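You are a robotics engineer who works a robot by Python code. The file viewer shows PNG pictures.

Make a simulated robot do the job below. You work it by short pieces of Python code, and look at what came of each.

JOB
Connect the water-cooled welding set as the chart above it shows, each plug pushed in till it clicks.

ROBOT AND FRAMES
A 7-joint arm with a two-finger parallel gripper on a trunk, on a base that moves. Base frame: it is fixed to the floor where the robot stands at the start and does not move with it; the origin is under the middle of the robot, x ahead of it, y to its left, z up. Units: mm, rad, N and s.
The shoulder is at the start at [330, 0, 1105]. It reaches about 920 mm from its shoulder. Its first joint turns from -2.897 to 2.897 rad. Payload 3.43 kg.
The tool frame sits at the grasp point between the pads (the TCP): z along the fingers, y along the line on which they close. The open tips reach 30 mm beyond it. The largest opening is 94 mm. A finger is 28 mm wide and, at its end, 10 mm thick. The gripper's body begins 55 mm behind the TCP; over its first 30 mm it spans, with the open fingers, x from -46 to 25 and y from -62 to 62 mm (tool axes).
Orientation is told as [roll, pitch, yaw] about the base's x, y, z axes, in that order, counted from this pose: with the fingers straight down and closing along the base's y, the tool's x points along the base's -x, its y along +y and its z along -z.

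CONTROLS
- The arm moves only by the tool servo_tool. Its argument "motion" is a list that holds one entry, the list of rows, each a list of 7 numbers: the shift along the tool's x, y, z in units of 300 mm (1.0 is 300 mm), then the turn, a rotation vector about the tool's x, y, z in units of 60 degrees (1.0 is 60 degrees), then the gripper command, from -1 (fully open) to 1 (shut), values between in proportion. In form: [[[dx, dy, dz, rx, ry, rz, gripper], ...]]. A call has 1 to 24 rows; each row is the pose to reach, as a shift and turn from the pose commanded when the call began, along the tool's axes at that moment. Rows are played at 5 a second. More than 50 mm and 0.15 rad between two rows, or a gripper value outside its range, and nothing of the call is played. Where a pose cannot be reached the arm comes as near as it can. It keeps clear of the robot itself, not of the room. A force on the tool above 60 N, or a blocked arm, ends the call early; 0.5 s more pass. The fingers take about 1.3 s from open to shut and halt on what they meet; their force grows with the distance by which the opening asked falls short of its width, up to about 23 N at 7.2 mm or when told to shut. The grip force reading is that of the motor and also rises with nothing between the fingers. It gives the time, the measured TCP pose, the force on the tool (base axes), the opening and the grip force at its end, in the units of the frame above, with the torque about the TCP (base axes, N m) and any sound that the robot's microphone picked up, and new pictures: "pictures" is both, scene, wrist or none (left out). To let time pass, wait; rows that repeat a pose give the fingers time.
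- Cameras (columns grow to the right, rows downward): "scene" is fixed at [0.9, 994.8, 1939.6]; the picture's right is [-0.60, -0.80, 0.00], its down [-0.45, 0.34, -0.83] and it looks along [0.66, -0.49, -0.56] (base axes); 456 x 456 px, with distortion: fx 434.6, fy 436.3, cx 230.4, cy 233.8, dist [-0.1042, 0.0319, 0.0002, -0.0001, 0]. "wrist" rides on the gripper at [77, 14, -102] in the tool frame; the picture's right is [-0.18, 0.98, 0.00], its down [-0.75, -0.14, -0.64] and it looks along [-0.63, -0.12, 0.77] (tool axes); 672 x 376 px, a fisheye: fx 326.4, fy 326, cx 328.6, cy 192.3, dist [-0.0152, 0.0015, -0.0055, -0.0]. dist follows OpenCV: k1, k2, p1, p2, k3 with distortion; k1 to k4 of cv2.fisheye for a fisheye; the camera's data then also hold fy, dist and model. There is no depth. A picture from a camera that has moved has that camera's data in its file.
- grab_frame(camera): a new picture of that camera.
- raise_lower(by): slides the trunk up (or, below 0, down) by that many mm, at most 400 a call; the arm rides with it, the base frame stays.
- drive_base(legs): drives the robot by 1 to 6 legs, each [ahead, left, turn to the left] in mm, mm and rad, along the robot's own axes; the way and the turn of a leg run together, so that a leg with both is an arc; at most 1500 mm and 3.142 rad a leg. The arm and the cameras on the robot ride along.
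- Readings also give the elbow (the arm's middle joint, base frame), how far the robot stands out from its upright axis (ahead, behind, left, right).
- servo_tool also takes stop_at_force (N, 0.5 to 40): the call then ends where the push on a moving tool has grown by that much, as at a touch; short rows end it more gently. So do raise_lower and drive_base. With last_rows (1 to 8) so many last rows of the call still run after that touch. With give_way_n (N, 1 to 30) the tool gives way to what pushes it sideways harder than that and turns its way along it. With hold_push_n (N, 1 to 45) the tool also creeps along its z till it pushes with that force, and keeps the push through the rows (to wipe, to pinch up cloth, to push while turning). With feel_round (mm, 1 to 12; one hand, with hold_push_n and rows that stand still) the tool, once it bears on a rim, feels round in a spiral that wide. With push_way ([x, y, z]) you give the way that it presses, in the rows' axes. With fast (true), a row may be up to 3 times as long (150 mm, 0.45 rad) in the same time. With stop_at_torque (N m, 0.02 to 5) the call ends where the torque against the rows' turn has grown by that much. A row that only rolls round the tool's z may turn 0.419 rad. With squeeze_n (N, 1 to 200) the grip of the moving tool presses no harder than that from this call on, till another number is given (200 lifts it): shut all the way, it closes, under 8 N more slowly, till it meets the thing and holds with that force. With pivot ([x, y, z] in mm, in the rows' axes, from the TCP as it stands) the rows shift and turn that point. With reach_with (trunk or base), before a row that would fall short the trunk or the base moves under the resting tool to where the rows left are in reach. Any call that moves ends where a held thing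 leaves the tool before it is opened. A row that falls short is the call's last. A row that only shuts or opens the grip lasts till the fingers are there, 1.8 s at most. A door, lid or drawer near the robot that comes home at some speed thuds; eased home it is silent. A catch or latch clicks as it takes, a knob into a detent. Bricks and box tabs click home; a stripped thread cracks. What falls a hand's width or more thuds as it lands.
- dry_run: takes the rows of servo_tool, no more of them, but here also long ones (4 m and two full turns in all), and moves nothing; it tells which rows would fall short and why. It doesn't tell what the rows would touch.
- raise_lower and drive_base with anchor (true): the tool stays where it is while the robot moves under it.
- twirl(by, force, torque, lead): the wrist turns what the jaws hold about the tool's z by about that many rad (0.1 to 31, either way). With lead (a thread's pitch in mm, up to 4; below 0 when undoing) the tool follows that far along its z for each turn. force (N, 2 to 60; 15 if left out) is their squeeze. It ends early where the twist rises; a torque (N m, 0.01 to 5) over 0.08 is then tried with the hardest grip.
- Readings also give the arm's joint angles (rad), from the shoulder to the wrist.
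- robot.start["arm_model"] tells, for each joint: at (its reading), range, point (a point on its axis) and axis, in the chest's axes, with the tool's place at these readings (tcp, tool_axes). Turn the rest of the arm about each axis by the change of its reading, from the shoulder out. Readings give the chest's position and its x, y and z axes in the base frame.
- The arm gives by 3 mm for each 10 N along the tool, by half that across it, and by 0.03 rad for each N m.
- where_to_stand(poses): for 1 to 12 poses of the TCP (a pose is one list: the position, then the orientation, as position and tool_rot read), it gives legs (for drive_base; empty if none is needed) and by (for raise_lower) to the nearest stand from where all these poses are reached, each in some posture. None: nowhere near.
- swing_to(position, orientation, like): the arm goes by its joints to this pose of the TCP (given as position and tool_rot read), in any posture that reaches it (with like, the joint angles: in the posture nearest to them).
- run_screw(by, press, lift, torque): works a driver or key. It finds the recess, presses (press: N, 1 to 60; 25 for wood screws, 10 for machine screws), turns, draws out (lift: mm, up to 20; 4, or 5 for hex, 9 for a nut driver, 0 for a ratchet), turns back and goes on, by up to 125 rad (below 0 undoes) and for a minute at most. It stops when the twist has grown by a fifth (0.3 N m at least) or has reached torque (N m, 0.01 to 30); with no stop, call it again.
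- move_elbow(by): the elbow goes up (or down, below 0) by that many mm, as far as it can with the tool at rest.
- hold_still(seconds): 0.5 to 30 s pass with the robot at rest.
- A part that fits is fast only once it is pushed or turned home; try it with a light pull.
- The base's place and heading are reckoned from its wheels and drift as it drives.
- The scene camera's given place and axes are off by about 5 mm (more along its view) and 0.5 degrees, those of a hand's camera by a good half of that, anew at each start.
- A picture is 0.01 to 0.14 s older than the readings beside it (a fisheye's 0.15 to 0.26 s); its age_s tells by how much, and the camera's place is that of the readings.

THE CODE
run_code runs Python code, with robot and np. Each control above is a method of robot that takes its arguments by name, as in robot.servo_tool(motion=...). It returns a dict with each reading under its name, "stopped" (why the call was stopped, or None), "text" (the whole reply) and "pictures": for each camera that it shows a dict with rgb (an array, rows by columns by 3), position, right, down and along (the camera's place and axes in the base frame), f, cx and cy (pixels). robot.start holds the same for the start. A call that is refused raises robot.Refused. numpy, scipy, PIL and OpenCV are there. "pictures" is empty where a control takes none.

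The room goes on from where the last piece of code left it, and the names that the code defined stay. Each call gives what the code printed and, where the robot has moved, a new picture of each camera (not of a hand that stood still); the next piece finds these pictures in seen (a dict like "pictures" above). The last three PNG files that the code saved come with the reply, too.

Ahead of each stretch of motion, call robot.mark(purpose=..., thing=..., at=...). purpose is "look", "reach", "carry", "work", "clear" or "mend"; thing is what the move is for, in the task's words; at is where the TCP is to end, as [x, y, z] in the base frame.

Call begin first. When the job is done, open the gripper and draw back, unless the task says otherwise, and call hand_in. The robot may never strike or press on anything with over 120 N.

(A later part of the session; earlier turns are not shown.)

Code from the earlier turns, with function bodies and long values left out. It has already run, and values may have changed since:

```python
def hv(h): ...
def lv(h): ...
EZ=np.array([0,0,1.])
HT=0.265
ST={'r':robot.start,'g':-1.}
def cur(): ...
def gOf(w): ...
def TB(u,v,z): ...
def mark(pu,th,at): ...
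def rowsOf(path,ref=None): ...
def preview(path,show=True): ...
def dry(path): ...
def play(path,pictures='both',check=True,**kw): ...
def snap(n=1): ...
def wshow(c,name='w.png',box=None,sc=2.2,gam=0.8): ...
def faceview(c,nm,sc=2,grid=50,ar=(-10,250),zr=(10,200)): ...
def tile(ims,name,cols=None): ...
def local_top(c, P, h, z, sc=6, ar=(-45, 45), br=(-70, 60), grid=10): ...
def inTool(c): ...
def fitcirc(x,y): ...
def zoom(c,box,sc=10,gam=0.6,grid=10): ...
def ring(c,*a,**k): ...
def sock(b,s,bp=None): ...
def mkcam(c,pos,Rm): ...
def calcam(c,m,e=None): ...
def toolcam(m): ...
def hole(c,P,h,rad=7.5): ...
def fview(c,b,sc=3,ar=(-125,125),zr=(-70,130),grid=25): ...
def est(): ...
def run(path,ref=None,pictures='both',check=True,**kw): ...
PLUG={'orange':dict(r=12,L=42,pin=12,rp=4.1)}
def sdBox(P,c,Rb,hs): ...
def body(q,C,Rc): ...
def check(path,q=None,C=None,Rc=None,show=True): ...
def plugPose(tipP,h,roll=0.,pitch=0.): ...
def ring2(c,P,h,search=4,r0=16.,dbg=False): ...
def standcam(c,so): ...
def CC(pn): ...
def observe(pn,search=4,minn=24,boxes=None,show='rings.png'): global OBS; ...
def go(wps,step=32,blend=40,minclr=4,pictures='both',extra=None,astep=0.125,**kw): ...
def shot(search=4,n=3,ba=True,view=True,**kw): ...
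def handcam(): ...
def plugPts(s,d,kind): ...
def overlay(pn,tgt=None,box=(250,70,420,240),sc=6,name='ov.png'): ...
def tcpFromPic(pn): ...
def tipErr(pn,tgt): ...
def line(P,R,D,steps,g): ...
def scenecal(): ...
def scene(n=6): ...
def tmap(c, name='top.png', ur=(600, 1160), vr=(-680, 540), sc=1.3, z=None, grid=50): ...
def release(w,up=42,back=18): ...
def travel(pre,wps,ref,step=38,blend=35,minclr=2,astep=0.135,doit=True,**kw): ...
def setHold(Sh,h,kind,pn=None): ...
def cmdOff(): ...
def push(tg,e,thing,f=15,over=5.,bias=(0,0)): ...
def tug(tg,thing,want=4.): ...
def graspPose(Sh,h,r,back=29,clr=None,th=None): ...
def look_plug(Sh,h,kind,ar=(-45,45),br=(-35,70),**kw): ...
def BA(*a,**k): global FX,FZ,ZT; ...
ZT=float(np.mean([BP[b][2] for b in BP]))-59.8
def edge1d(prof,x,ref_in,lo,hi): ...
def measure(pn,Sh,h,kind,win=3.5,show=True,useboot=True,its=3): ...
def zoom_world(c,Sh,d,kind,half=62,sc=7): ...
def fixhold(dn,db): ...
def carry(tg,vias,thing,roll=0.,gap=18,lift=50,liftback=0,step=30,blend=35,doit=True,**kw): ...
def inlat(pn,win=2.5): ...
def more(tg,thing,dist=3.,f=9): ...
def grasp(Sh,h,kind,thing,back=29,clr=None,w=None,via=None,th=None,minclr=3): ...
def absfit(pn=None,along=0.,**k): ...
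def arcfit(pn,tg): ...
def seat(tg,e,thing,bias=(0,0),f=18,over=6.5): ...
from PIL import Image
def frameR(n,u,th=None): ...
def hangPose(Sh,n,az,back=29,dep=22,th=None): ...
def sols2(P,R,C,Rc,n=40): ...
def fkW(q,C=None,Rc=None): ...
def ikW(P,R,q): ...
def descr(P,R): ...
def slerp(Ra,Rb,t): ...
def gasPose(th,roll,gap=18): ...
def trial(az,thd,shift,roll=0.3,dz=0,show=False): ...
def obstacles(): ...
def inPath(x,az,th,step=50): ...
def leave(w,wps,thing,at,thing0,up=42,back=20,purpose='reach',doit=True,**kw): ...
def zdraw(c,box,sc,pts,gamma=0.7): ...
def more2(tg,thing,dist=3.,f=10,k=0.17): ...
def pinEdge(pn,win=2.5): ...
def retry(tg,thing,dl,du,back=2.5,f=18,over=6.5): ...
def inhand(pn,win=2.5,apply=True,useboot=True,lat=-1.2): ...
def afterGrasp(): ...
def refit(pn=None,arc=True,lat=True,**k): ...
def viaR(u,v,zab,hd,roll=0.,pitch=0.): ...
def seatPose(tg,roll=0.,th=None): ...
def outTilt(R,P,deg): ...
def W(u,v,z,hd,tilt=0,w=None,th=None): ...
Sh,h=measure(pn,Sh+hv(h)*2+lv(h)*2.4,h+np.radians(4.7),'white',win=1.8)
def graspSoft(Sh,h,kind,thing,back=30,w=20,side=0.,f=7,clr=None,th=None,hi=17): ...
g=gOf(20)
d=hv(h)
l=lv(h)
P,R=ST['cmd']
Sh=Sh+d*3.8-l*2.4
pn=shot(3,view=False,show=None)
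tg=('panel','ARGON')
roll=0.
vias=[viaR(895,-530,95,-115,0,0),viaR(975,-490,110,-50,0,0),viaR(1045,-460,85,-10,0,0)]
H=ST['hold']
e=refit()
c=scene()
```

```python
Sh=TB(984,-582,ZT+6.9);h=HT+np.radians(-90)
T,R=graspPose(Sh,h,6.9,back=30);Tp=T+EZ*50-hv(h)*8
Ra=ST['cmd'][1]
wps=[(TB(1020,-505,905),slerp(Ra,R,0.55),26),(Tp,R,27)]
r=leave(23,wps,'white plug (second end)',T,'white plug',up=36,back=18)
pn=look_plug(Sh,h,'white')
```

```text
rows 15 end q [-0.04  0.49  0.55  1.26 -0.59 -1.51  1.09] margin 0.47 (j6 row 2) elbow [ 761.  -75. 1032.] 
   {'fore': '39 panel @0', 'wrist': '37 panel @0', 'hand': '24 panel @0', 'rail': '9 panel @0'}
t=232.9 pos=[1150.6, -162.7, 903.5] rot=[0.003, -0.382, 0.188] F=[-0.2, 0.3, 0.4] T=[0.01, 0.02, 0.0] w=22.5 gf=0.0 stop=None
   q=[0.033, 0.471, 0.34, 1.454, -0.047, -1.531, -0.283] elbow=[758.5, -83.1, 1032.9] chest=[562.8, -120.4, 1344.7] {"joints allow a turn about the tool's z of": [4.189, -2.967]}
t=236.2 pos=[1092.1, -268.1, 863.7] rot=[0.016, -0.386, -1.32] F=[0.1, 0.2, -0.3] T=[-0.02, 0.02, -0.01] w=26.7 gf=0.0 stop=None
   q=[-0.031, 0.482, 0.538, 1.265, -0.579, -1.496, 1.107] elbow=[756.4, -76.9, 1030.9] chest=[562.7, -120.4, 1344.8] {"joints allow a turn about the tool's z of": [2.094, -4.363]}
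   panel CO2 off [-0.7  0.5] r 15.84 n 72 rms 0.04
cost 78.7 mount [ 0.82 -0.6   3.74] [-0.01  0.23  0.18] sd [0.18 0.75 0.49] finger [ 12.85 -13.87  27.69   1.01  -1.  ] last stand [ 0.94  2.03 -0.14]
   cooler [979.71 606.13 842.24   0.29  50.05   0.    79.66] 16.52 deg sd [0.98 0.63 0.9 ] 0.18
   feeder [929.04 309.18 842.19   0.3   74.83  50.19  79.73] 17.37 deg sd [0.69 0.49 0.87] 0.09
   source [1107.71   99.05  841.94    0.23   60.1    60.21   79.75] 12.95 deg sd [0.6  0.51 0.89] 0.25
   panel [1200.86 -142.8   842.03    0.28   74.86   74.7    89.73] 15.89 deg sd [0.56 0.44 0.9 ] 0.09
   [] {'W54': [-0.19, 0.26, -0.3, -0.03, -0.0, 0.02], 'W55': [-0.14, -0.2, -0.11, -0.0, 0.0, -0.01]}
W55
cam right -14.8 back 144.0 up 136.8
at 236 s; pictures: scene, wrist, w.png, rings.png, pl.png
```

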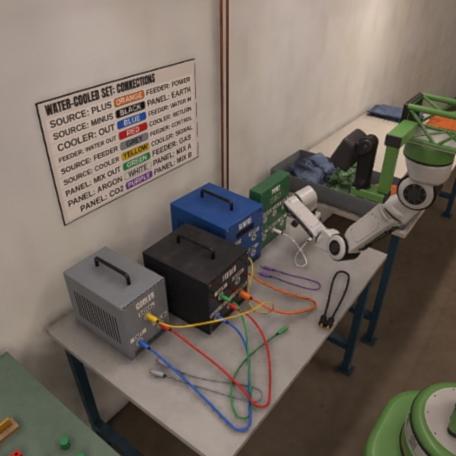

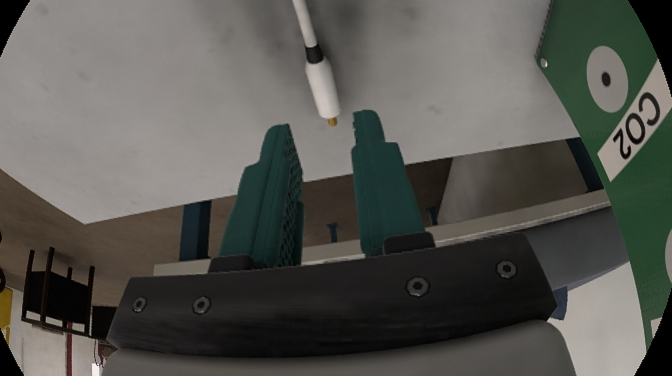

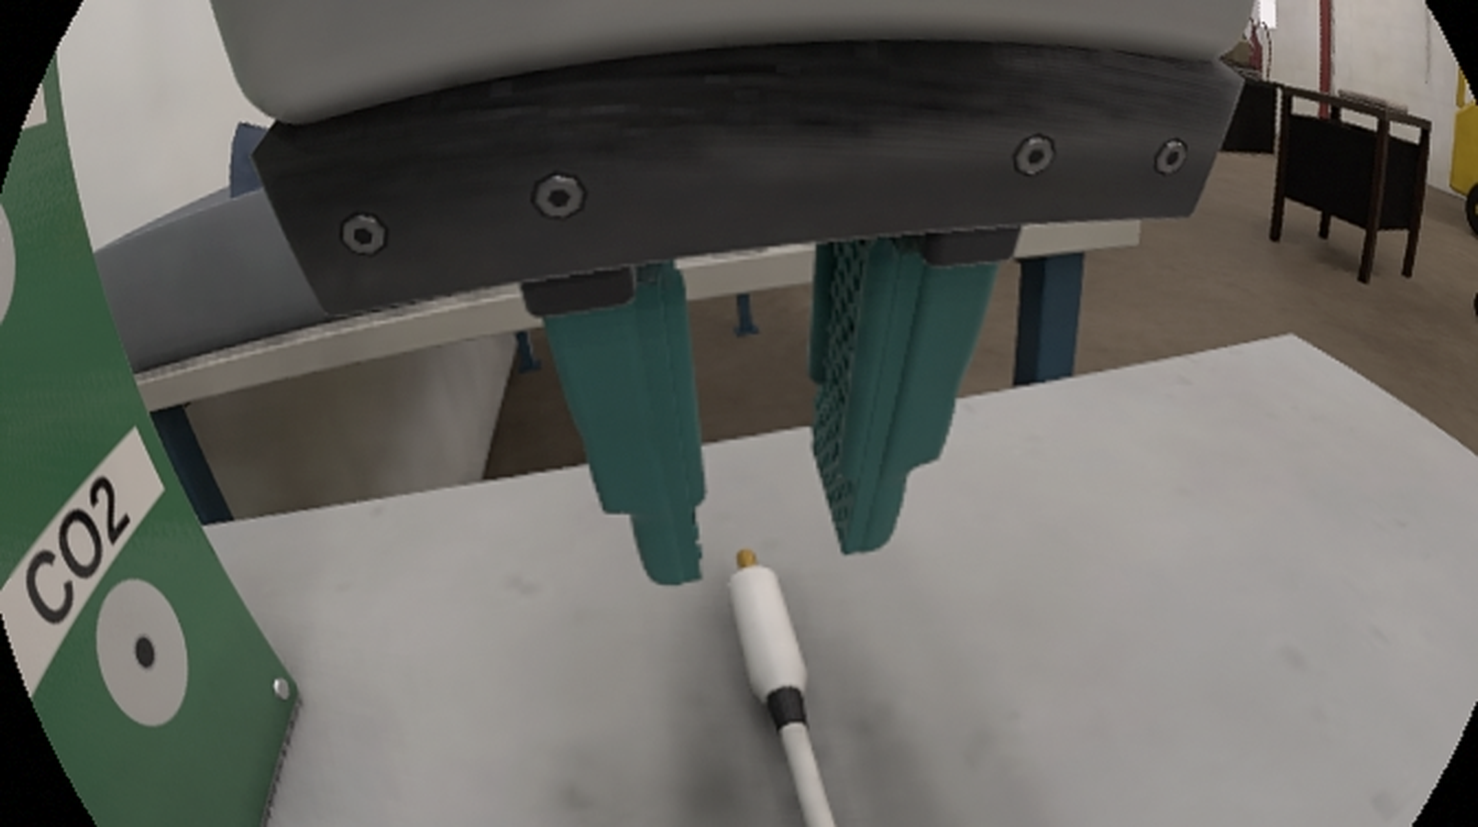

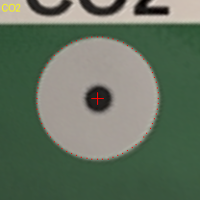

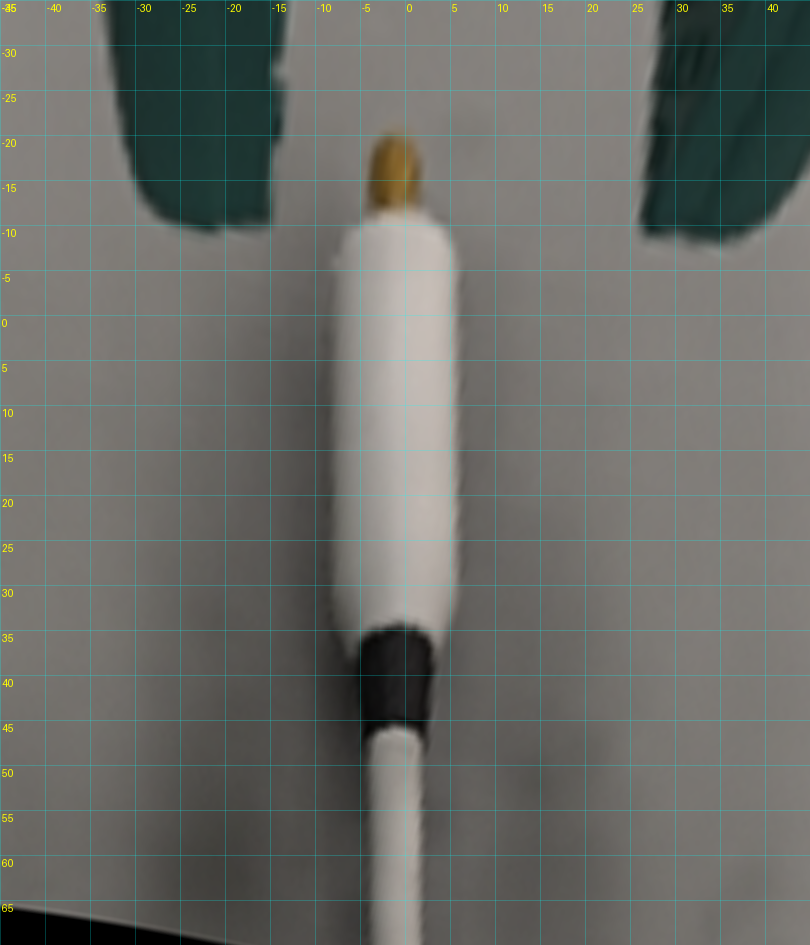

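```python
Sh,h=measure(pn,Sh+hv(h)*4.8+lv(h)*1.1,h,'white',win=2.2,show=False)
r=grasp(Sh,h,'white','white plug (second end)',back=30,w=24)
tg=('panel','MIX A');roll=0.
vias=[viaR(1020,-545,100,-50,0,4),viaR(1055,-480,148,-12,0,2)]
carry(tg,vias,'white plug (second end)',roll,lift=30,doit=False)
e=carry(tg,vias,'white plug (second end)',roll,lift=30,step=28)
e=refit()
```

```text
width 13.41 nose -0.2 boot 0.2 pin 0.1; at u,v [ 984.98 -586.51] heading -90.2
true-cmd [ 0.53 -0.62 -1.58]
rows 5 end q [ 0.02  0.49  0.53  1.09 -0.59 -1.36  1.15] margin 0.52 (j6 row 0) elbow [ 765.  -87. 1034.] 
   {'fore': '64 panel @0', 'wrist': '62 panel @0'}
t=238.0 pos=[1095.1, -278.1, 814.7] rot=[0.01, -0.386, -1.319] F=[0.5, -0.5, -0.1] T=[-0.01, 0.02, 0.02] w=12.6 gf=22.9 stop=None
   q=[0.023, 0.492, 0.525, 1.093, -0.588, -1.353, 1.157] elbow=[765.0, -87.4, 1033.3] chest=[562.7, -120.4, 1344.8] {"joints allow a turn about the tool's z of": [1.92, -4.363]}
W56
in-hand [-20.1   -0.06  34.84] [-0.93  0.    0.37]
in-hand: nose -0.15 boot -0.81
in-hand: nose +0.23 boot -0.33
shoulder 31.3 ahead of TCP; fingertips 24.2
rows 16 end q [ 0.05  0.56  0.31  1.47 -0.04 -1.65 -0.35] margin 0.29 (j6 row 13) elbow [ 787.  -80. 1050.] 
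   {'fore': '65 panel @0', 'wrist': '63 panel @0', 'hand': '27 panel @15', 'rail': '11 panel @15'}
every row is in reach
rows 16 end q [ 0.04  0.49  0.33  1.6  -0.02 -1.7  -0.36] margin 0.29 (j6 row 13) elbow [ 765.  -83. 1034.] 
   {'fore': '65 panel @0', 'wrist': '63 panel @0', 'hand': '57 panel @15', 'rail': '41 panel @15'}
t=241.6 pos=[1140.8, -160.5, 957.3] rot=[-0.002, -0.395, 0.277] F=[-0.1, -0.1, -0.6] T=[0.0, -0.03, 0.01] w=12.7 gf=22.8 stop=None
   q=[0.049, 0.482, 0.311, 1.606, -0.014, -1.693, -0.353] elbow=[762.3, -84.2, 1032.7] chest=[562.7, -120.4, 1344.7] {"joints allow a turn about the tool's z of": [4.363, -2.967]}
   source MINUS off [3. 1.] r 15.76 n 68 rms 0.08
   source FEEDER off [2.6 0.4] r 15.86 n 72 rms 0.06
   panel EARTH off [2.  0.7] r 15.84 n 65 rms 0.10
   panel CO2 off [1.2 1. ] r 15.85 n 71 rms 0.12
   panel MIX OUT off [1.6 0.2] r 15.84 n 71 rms 0.06
   panel MIX B off [1.3 0.3] r 15.80 n 72 rms 0.08
cost 82.9 mount [ 0.83 -0.53  3.77] [0.02 0.23 0.19] sd [0.18 0.75 0.49] finger [ 12.81 -13.92  27.75   1.02  -0.98] last stand [ 1.39  1.67 -0.15]
   cooler [980.2  605.78 842.18   0.29  50.04   0.    79.65] 16.51 deg sd [0.9 0.6 0.9] 0.18
   feeder [929.5  308.86 842.17   0.3   74.82  50.16  79.73] 17.36 deg sd [0.64 0.46 0.87] 0.08
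   source [1108.15   98.7   841.85    0.23   60.13   60.18   79.78] 12.97 deg sd [0.53 0.48 0.88] 0.25
   panel [1201.33 -143.19  841.93    0.28   74.88   74.87   89.71] 15.92 deg sd [0.48 0.38 0.89] 0.08
   [] {'W55': [-0.11, -0.38, 0.05, -0.01, 0.0, -0.01], 'W57': [-0.61, 0.78, 0.17, 0.03, 0.05, 0.02]}
W57
in-hand: nose +0.22 boot -0.37
slip since grasp [-0.01 -0.05]
tip (along,left,up) [-18.7    1.38   0.85] axis err yaw -0.17 pitch 0.50 deg
in-hand: nose +0.22 boot -0.37
in-hand: nose +0.22 boot -0.36
tip (along,left,up) [-18.72   1.38   0.86] axis err yaw -0.17 pitch 0.54 deg
arc: ring seen right -0.02 up -0.06 (n 16, -70..66 deg, rms 0.05)
-> e [-18.72   1.36   0.92]
at 242 s; pictures: scene, wrist, w.png, ov.png
```

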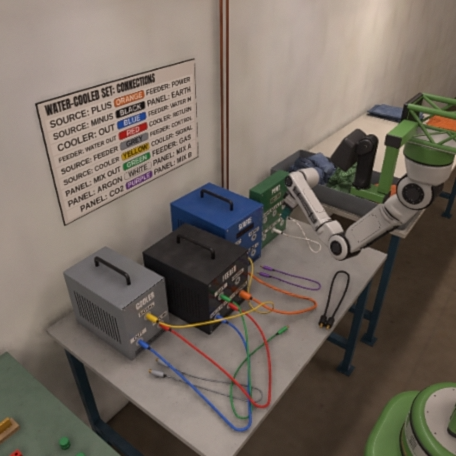

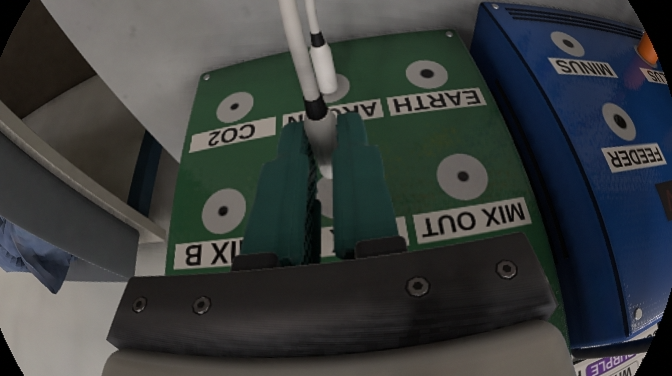

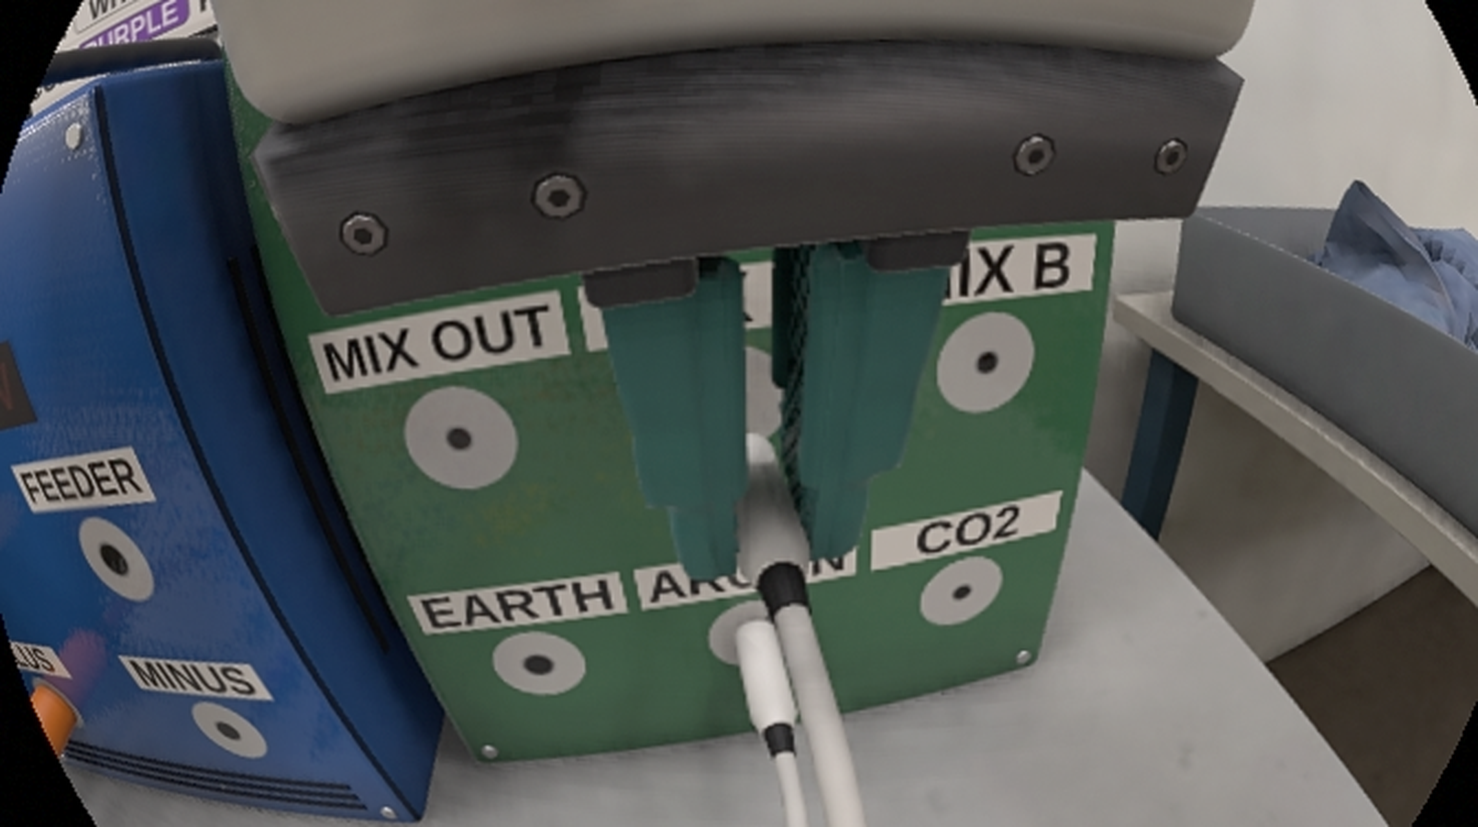

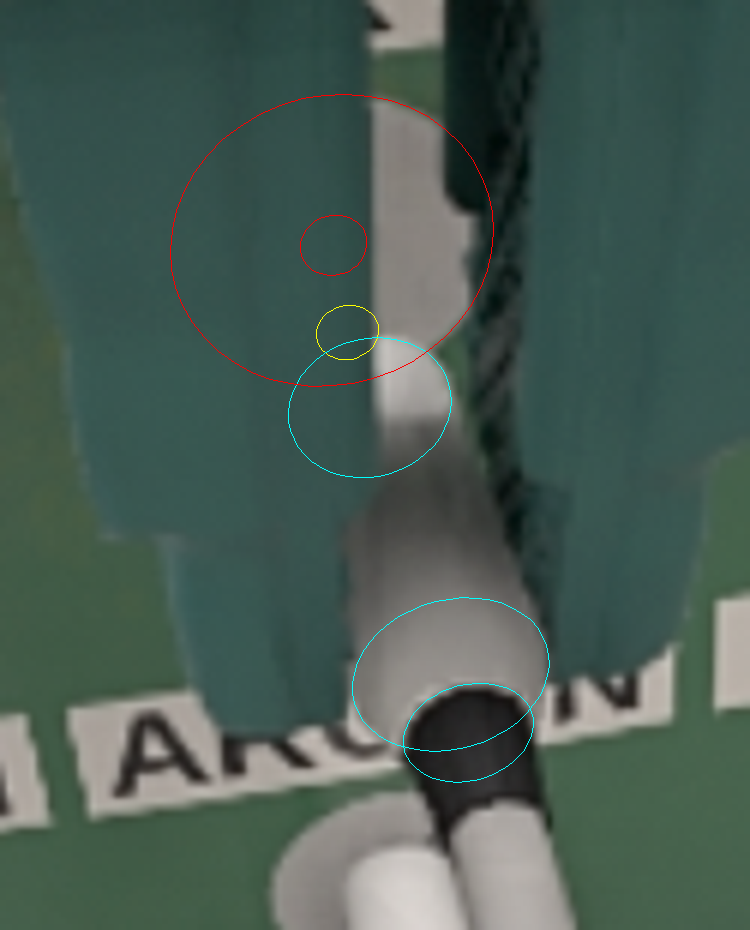

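```python
F=seat(tg,e,'white plug')
c=scene();tmap(c,'top.png',ur=(620,1160),vr=(-680,-50),sc=1.8)
```

```text
t=245.0 pos=[1171.9, -152.0, 957.1] rot=[0.0, -0.383, 0.282] F=[-4.3, 1.2, 0.1] T=[0.03, 0.13, 0.11] w=12.7 gf=22.8 stop=stopped in row 13: the force on the tool changed by as much as was asked; the commanded pose now lies on the row's line, as far along as the tool got
   q=[0.051, 0.569, 0.316, 1.464, -0.04, -1.646, -0.36] elbow=[791.4, -80.2, 1054.3] chest=[562.7, -120.3, 1344.8] {"joints allow a turn about the tool's z of": [4.189, -2.967], 'heard': 'snap', 'stopped in row 13': "the force on the tool changed by as much as was asked; the commanded pose now lies on the row's line, as far along as the tool got"}
depth 13.1 of 12.0; force along -3.8 left 2.3 up 0.1; heard snap
t=245.5 pos=[1171.7, -151.9, 956.9] rot=[-0.003, -0.391, 0.279] F=[2.8, 0.8, -0.8] T=[-0.01, -0.04, -0.02] w=12.7 gf=23.1 stop=None
   q=[0.049, 0.562, 0.318, 1.471, -0.038, -1.639, -0.358] elbow=[786.1, -82.0, 1050.7] chest=[563.0, -120.4, 1344.8] {"joints allow a turn about the tool's z of": [4.189, -2.967]}
pull: force along socket 2.9 N, moved -0.2 of 2.7 None
at 246 s; pictures: scene, wrist, top.png
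```

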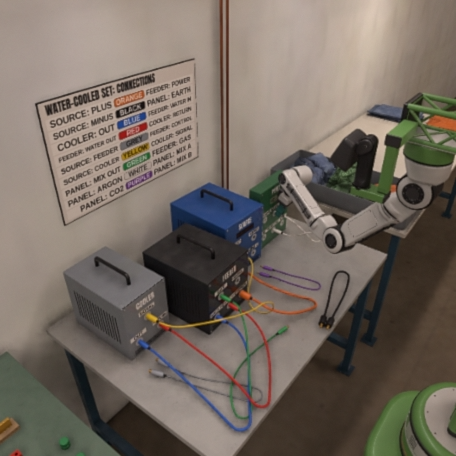

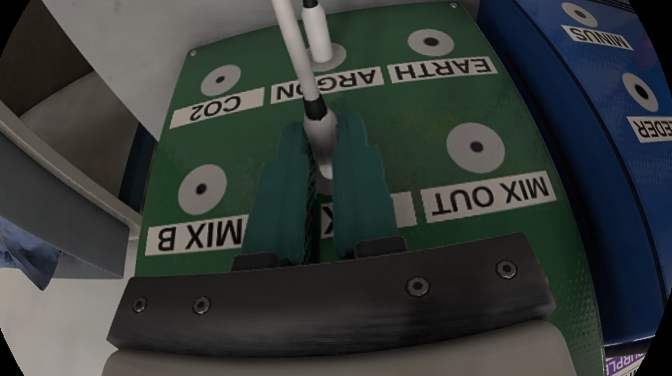

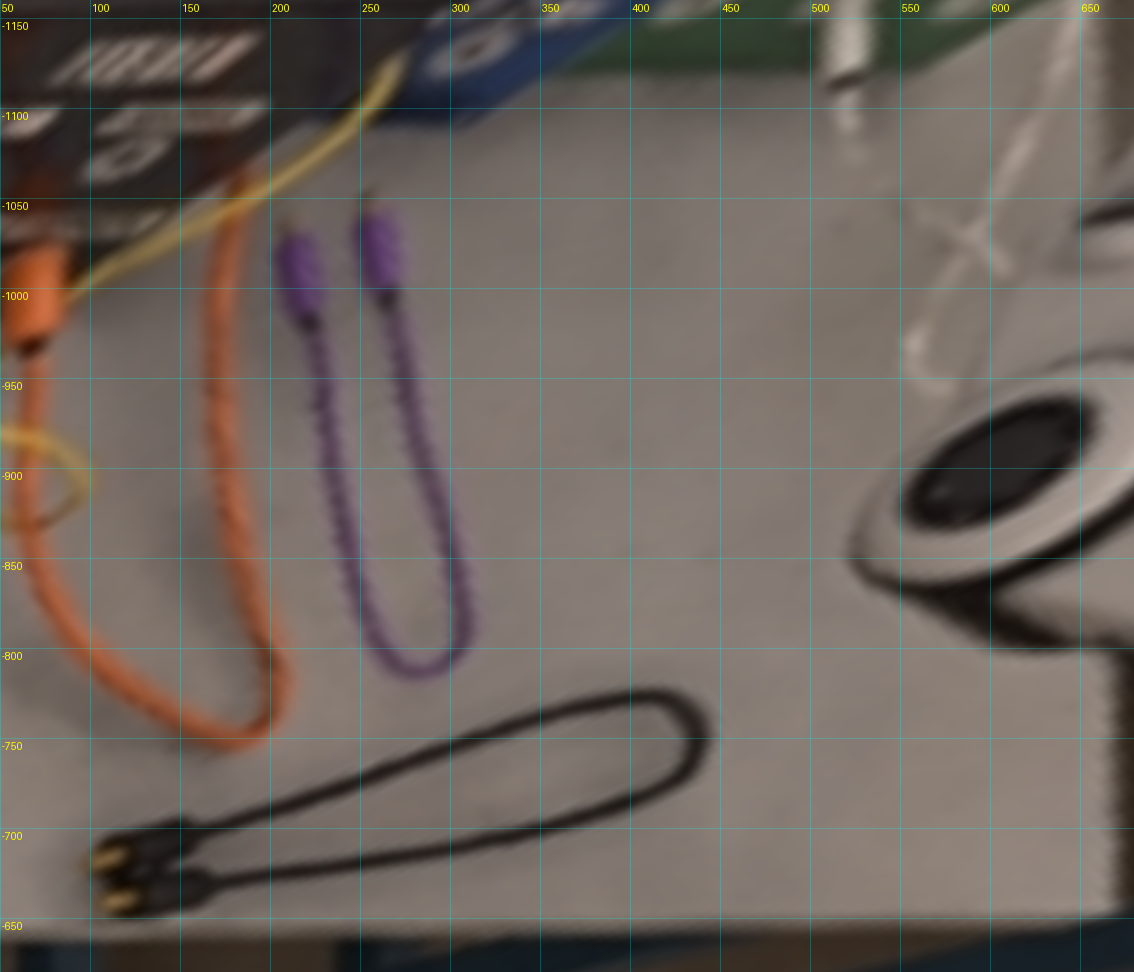

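```python
PLUG['purple']=dict(PLUG['white'])
Sh=TB(1040,-256.5,ZT+6.9);h=HT+np.radians(13)
T,R=graspPose(Sh,h,6.9,back=30);Tp=T+EZ*50-hv(h)*8
Ra=ST['cmd'][1]
wps=[(TB(1035,-390,985),slerp(Ra,R,0.3),None),(TB(1005,-295,920),slerp(Ra,R,0.8),26),(Tp,R,26)]
r=leave(23,wps,'purple plug',T,'white plug',up=36,back=18)
pn=look_plug(Sh,h,'purple',ar=(-60,35))
c=scene();Image.fromarray(c['rgb'].astype(np.uint8)).crop((230,170,400,340)).resize((1020,1020),Image.BICUBIC).save('crop.png')
```

```text
rows 10 end q [-0.31  0.15  0.24  1.77  0.02 -1.53 -0.14] margin 0.18 (j6 row 3) elbow [643. -78. 983.] 
   {'hand': '29 panel @0', 'rail': '13 panel @0'}
t=247.2 pos=[1135.8, -143.1, 988.4] rot=[-0.006, -0.396, 0.294] F=[-0.1, -1.1, 0.2] T=[-0.03, -0.01, -0.02] w=22.7 gf=0.0 stop=None
   q=[0.002, 0.504, 0.325, 1.676, -0.035, -1.778, -0.346] elbow=[768.4, -72.6, 1038.6] chest=[562.7, -120.4, 1344.8] {"joints allow a turn about the tool's z of": [4.363, -2.967]}
t=249.0 pos=[1039.7, 11.3, 861.9] rot=[-0.004, -0.397, 0.49] F=[0.1, 0.2, 1.0] T=[0.03, 0.01, -0.06] w=25.6 gf=0.0 stop=None
   q=[-0.291, 0.148, 0.213, 1.752, 0.017, -1.504, -0.134] elbow=[638.1, -77.6, 983.2] chest=[562.7, -120.3, 1344.9] {"joints allow a turn about the tool's z of": [3.142, -2.793]}
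   source MINUS off [-0.2 -0.5] r 15.94 n 63 rms 0.10
   panel EARTH off [-0.4 -0.5] r 15.97 n 71 rms 0.10
   panel CO2 off [-0.7 -0.7] r 15.86 n 68 rms 0.07
   panel MIX B off [-0.1 -0.9] r 15.81 n 56 rms 0.08
cost 85.3 mount [ 0.84 -0.51  3.76] [0.03 0.23 0.18] sd [0.17 0.74 0.49] finger [ 12.82 -13.91  27.73   1.02  -0.98] last stand [ 1.42  1.72 -0.14]
   cooler [980.2  605.81 842.14   0.29  50.03  -0.    79.65] 16.51 deg sd [0.86 0.57 0.9 ] 0.18
   feeder [929.52 308.9  842.16   0.3   74.82  50.15  79.74] 17.36 deg sd [0.59 0.42 0.87] 0.08
   source [1108.16   98.74  841.83    0.23   60.14   60.17   79.78] 12.98 deg sd [0.48 0.43 0.88] 0.25
   panel [1201.38 -143.15  841.93    0.28   74.88   74.91   89.7 ] 15.92 deg sd [0.44 0.34 0.89] 0.07
   [] {'W57': [-0.61, 0.82, 0.15, 0.04, 0.04, 0.01], 'W58': [-0.09, -0.14, 0.58, -0.06, -0.0, -0.0]}
W58
cam right -16.8 back 141.4 up 135.2
at 249 s; pictures: scene, wrist, rings.png, pl.png, crop.png
```

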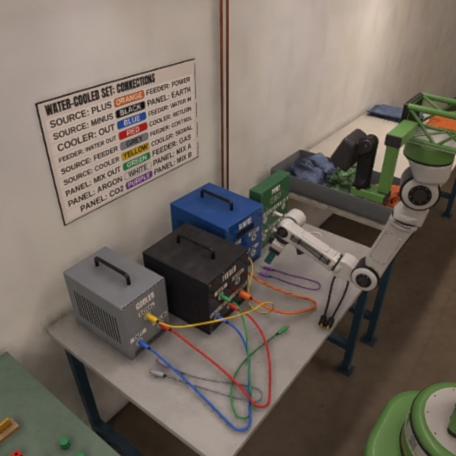

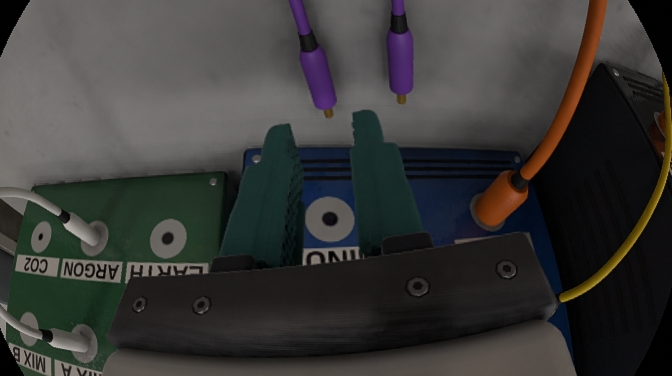

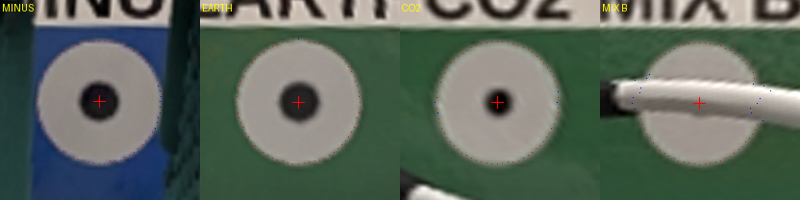

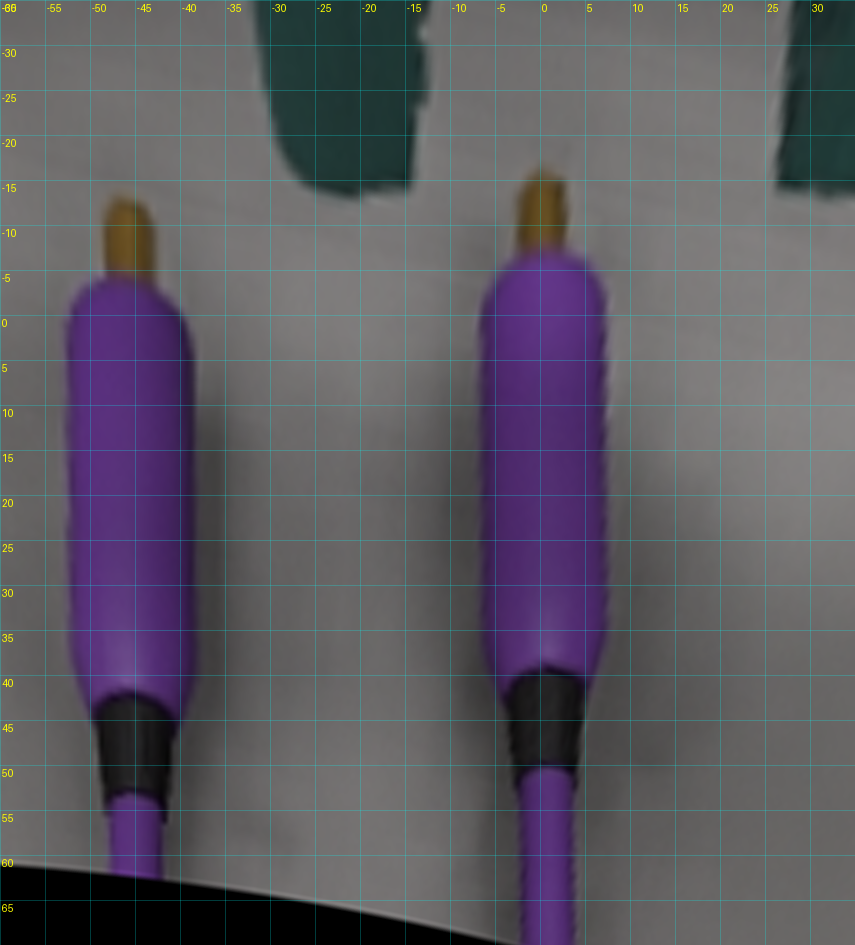

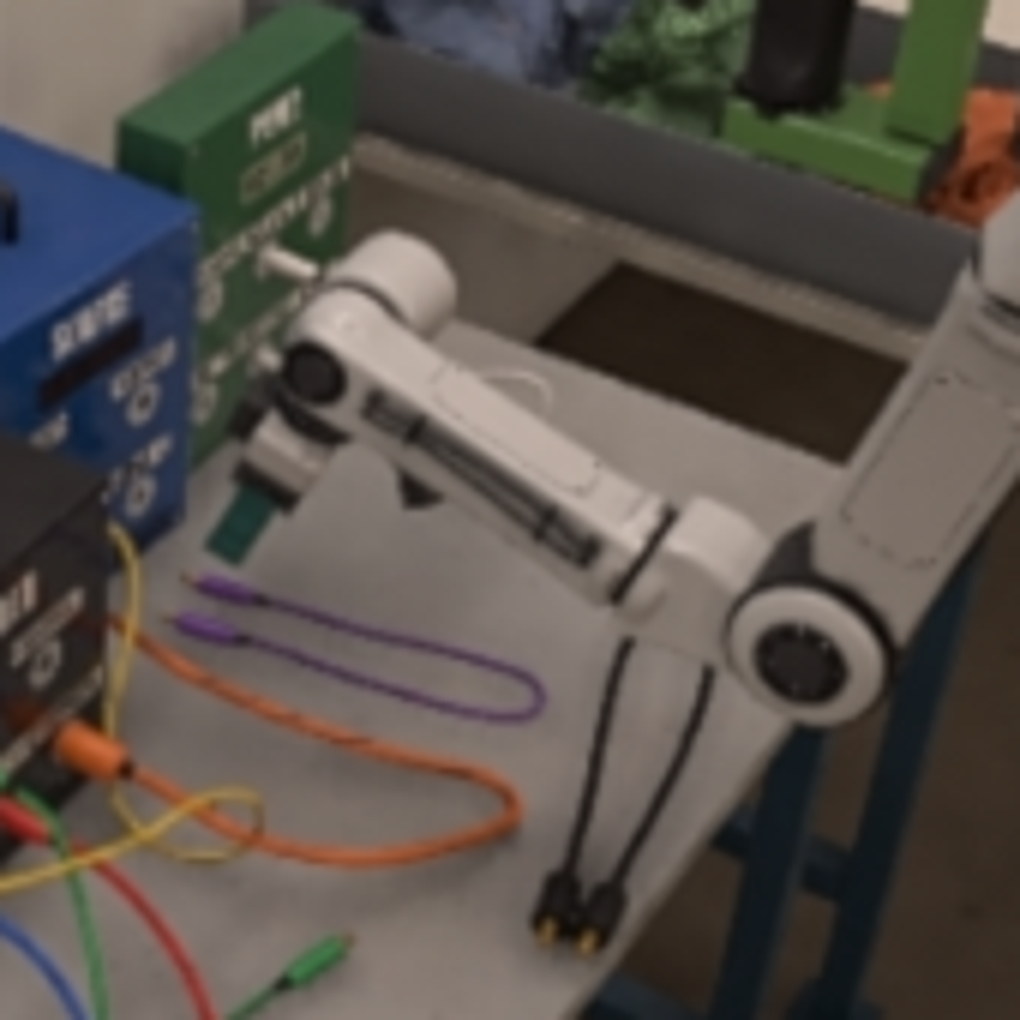

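```python
Sh,h=measure(pn,Sh+hv(h)*0.3-lv(h)*0.3,h,'purple',win=2.2,show=False)
r=grasp(Sh,h,'purple','purple plug',back=30,w=24)
tg=('panel','CO2');roll=0.12
vias=[viaR(1055,-315,170,14,0,12),viaR(1062,-440,215,12,0,14),viaR(1070,-548,175,6,roll,8),viaR(1075,-542,90,2,roll,0)]
carry(tg,vias,'purple plug',roll,lift=35,doit=False)
```

```text
width 13.76 nose -0.3 boot 0.3 pin 0.1; at u,v [1040.4  -256.63] heading 13.5
true-cmd [ 2.86  3.03 -1.78]
rows 5 end q [-0.28  0.14  0.22  1.63  0.03 -1.39 -0.16] margin 0.50 (j6 row 0) elbow [642. -80. 983.] 
   {'rail': '51 source @3'}
t=251.5 pos=[1043.9, 8.6, 814.3] rot=[-0.004, -0.393, 0.5] F=[0.9, -0.5, 0.7] T=[-0.03, -0.02, 0.0] w=12.4 gf=22.9 stop=None
   q=[-0.279, 0.145, 0.213, 1.618, 0.026, -1.37, -0.155] elbow=[643.0, -82.2, 982.1] chest=[562.6, -120.4, 1344.9] {"joints allow a turn about the tool's z of": [3.142, -2.793]}
   panel CO2 off [ 1.2 -0.3] r 16.24 n 56 rms 0.17
cost 85.8 mount [ 0.84 -0.51  3.8 ] [0.03 0.23 0.18] sd [0.17 0.74 0.48] finger [ 12.81 -13.92  27.75   1.02  -0.98] last stand [ 1.39  1.62 -0.15]
   cooler [980.22 605.71 842.12   0.29  50.03  -0.    79.64] 16.51 deg sd [0.86 0.56 0.9 ] 0.18
   feeder [929.51 308.82 842.14   0.3   74.82  50.15  79.73] 17.35 deg sd [0.59 0.41 0.87] 0.08
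   source [1108.13   98.65  841.81    0.23   60.14   60.17   79.78] 12.98 deg sd [0.48 0.42 0.88] 0.25
   panel [1201.32 -143.25  841.9     0.28   74.88   74.9    89.69] 15.91 deg sd [0.44 0.33 0.89] 0.07
   [] {'W58': [-0.15, -0.23, 0.58, -0.06, -0.0, -0.01], 'W59': [0.27, 0.38, 0.11, -0.0, -0.01, 0.02]}
W59
in-hand [-19.4    0.51  35.92] [-0.92  0.    0.38]
in-hand: nose +0.20 boot -1.09
in-hand: nose +0.52 boot -0.65
shoulder 31.3 ahead of TCP; fingertips 24.4
rows 20 end q [ 0.25  0.66  0.35  1.06  0.09 -1.41 -0.54] margin 0.22 (j6 row 12) elbow [ 818. -126. 1073.] 
   {'fore': '35 panel @19', 'wrist': '33 panel @19', 'hand': '28 panel @19', 'rail': '12 panel @19'}
every row is in reach
at 252 s; pictures: scene, wrist, ov.png
```

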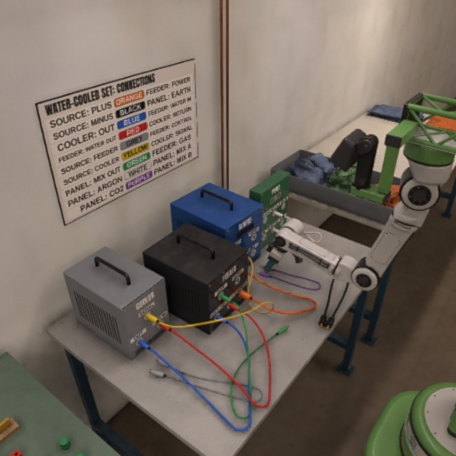

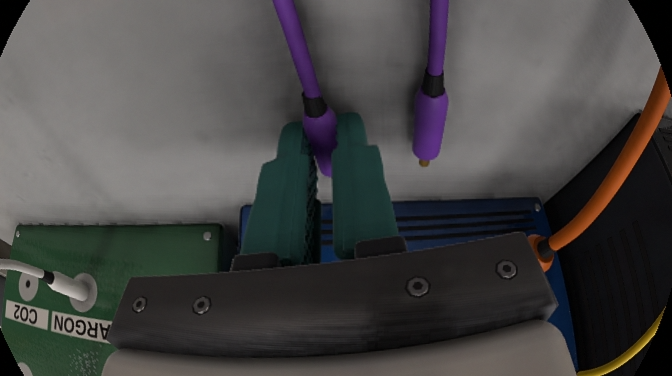

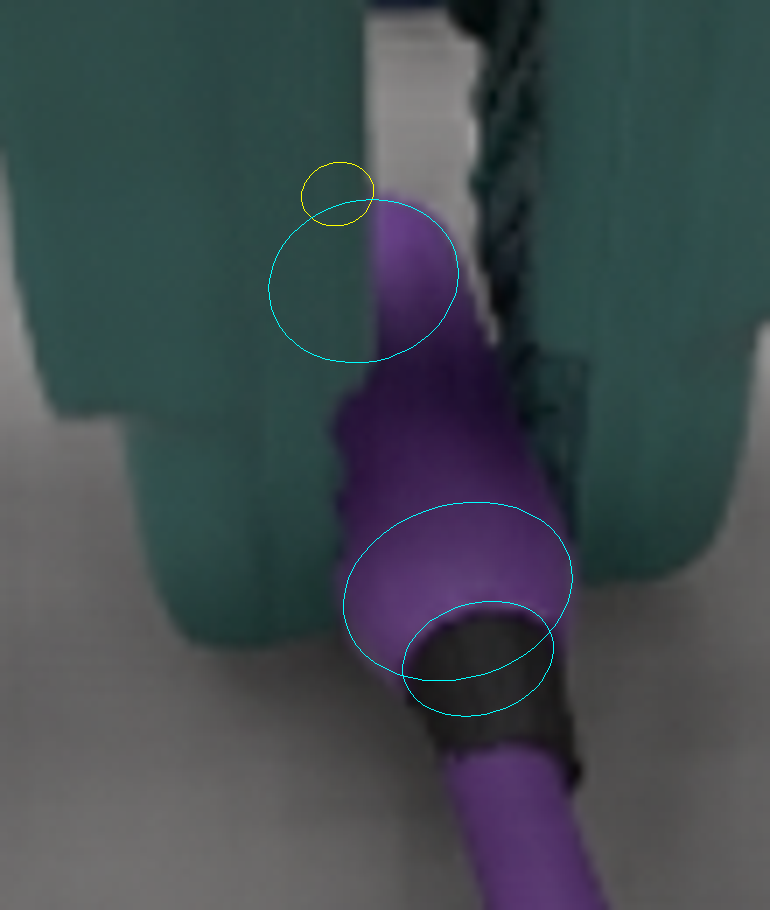

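```python
e=carry(tg,vias,'purple plug',roll,lift=35,step=28)
e=refit()
c=scene();Image.fromarray(c['rgb'].astype(np.uint8)).crop((230,170,400,340)).resize((1020,1020),Image.BICUBIC).save('crop.png')
```

```text
rows 20 end q [ 0.23  0.57  0.38  1.21  0.11 -1.48 -0.55] margin 0.22 (j6 row 13) elbow [ 793. -124. 1052.] 
   {'fore': '65 panel @19', 'wrist': '63 panel @19', 'hand': '58 panel @19', 'rail': '42 panel @19'}
t=256.0 pos=[1162.7, -235.6, 867.4] rot=[0.126, -0.399, 0.226] F=[-0.3, -0.3, -0.2] T=[0.02, -0.03, 0.01] w=12.4 gf=22.7 stop=None
   q=[0.25, 0.559, 0.347, 1.229, 0.124, -1.473, -0.539] elbow=[789.7, -124.2, 1048.0] chest=[562.7, -120.4, 1344.8] {"joints allow a turn about the tool's z of": [4.189, -2.618]}
   source MINUS off [ 1.  -0.4] r 15.78 n 49 rms 0.11
   panel EARTH off [ 1.1 -0.4] r 16.01 n 72 rms 0.08
   panel MIX OUT off [ 0.9 -0.2] r 15.93 n 53 rms 0.09
cost 87.4 mount [ 0.83 -0.67  3.89] [0.03 0.23 0.18] sd [0.17 0.74 0.48] finger [ 12.87 -13.87  27.93   1.02  -0.97] last stand [ 1.46  1.48 -0.16]
   cooler [980.34 605.62 841.92   0.29  50.04  -0.    79.65] 16.50 deg sd [0.85 0.56 0.89] 0.18
   feeder [929.59 308.72 841.95   0.3   74.81  50.14  79.73] 17.35 deg sd [0.58 0.41 0.86] 0.08
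   source [1108.24   98.54  841.57    0.23   60.16   60.19   79.8 ] 12.97 deg sd [0.46 0.41 0.87] 0.25
   panel [1201.44 -143.44  841.66    0.28   74.9    74.93   89.73] 15.91 deg sd [0.4  0.31 0.87] 0.07
   [] {'W59': [0.22, 0.32, 0.1, -0.0, -0.01, 0.02], 'W60': [-0.08, 0.78, 0.19, 0.02, 0.0, 0.01]}
W60
in-hand: nose +0.23 boot -0.62
slip since grasp [-0.29  0.02]
tip (along,left,up) [-18.62   0.43  -0.76] axis err yaw -0.40 pitch 0.57 deg
in-hand: nose +0.23 boot -0.62
in-hand: nose +0.27 boot -0.57
tip (along,left,up) [-18.68   0.47  -1.1 ] axis err yaw -0.35 pitch 0.13 deg
arc: ring seen right 0.38 up 0.04 (n 15, -66..56 deg, rms 0.05)
-> e [-18.68   0.85  -1.14]
at 256 s; pictures: scene, wrist, w.png, ov.png, crop.png
```

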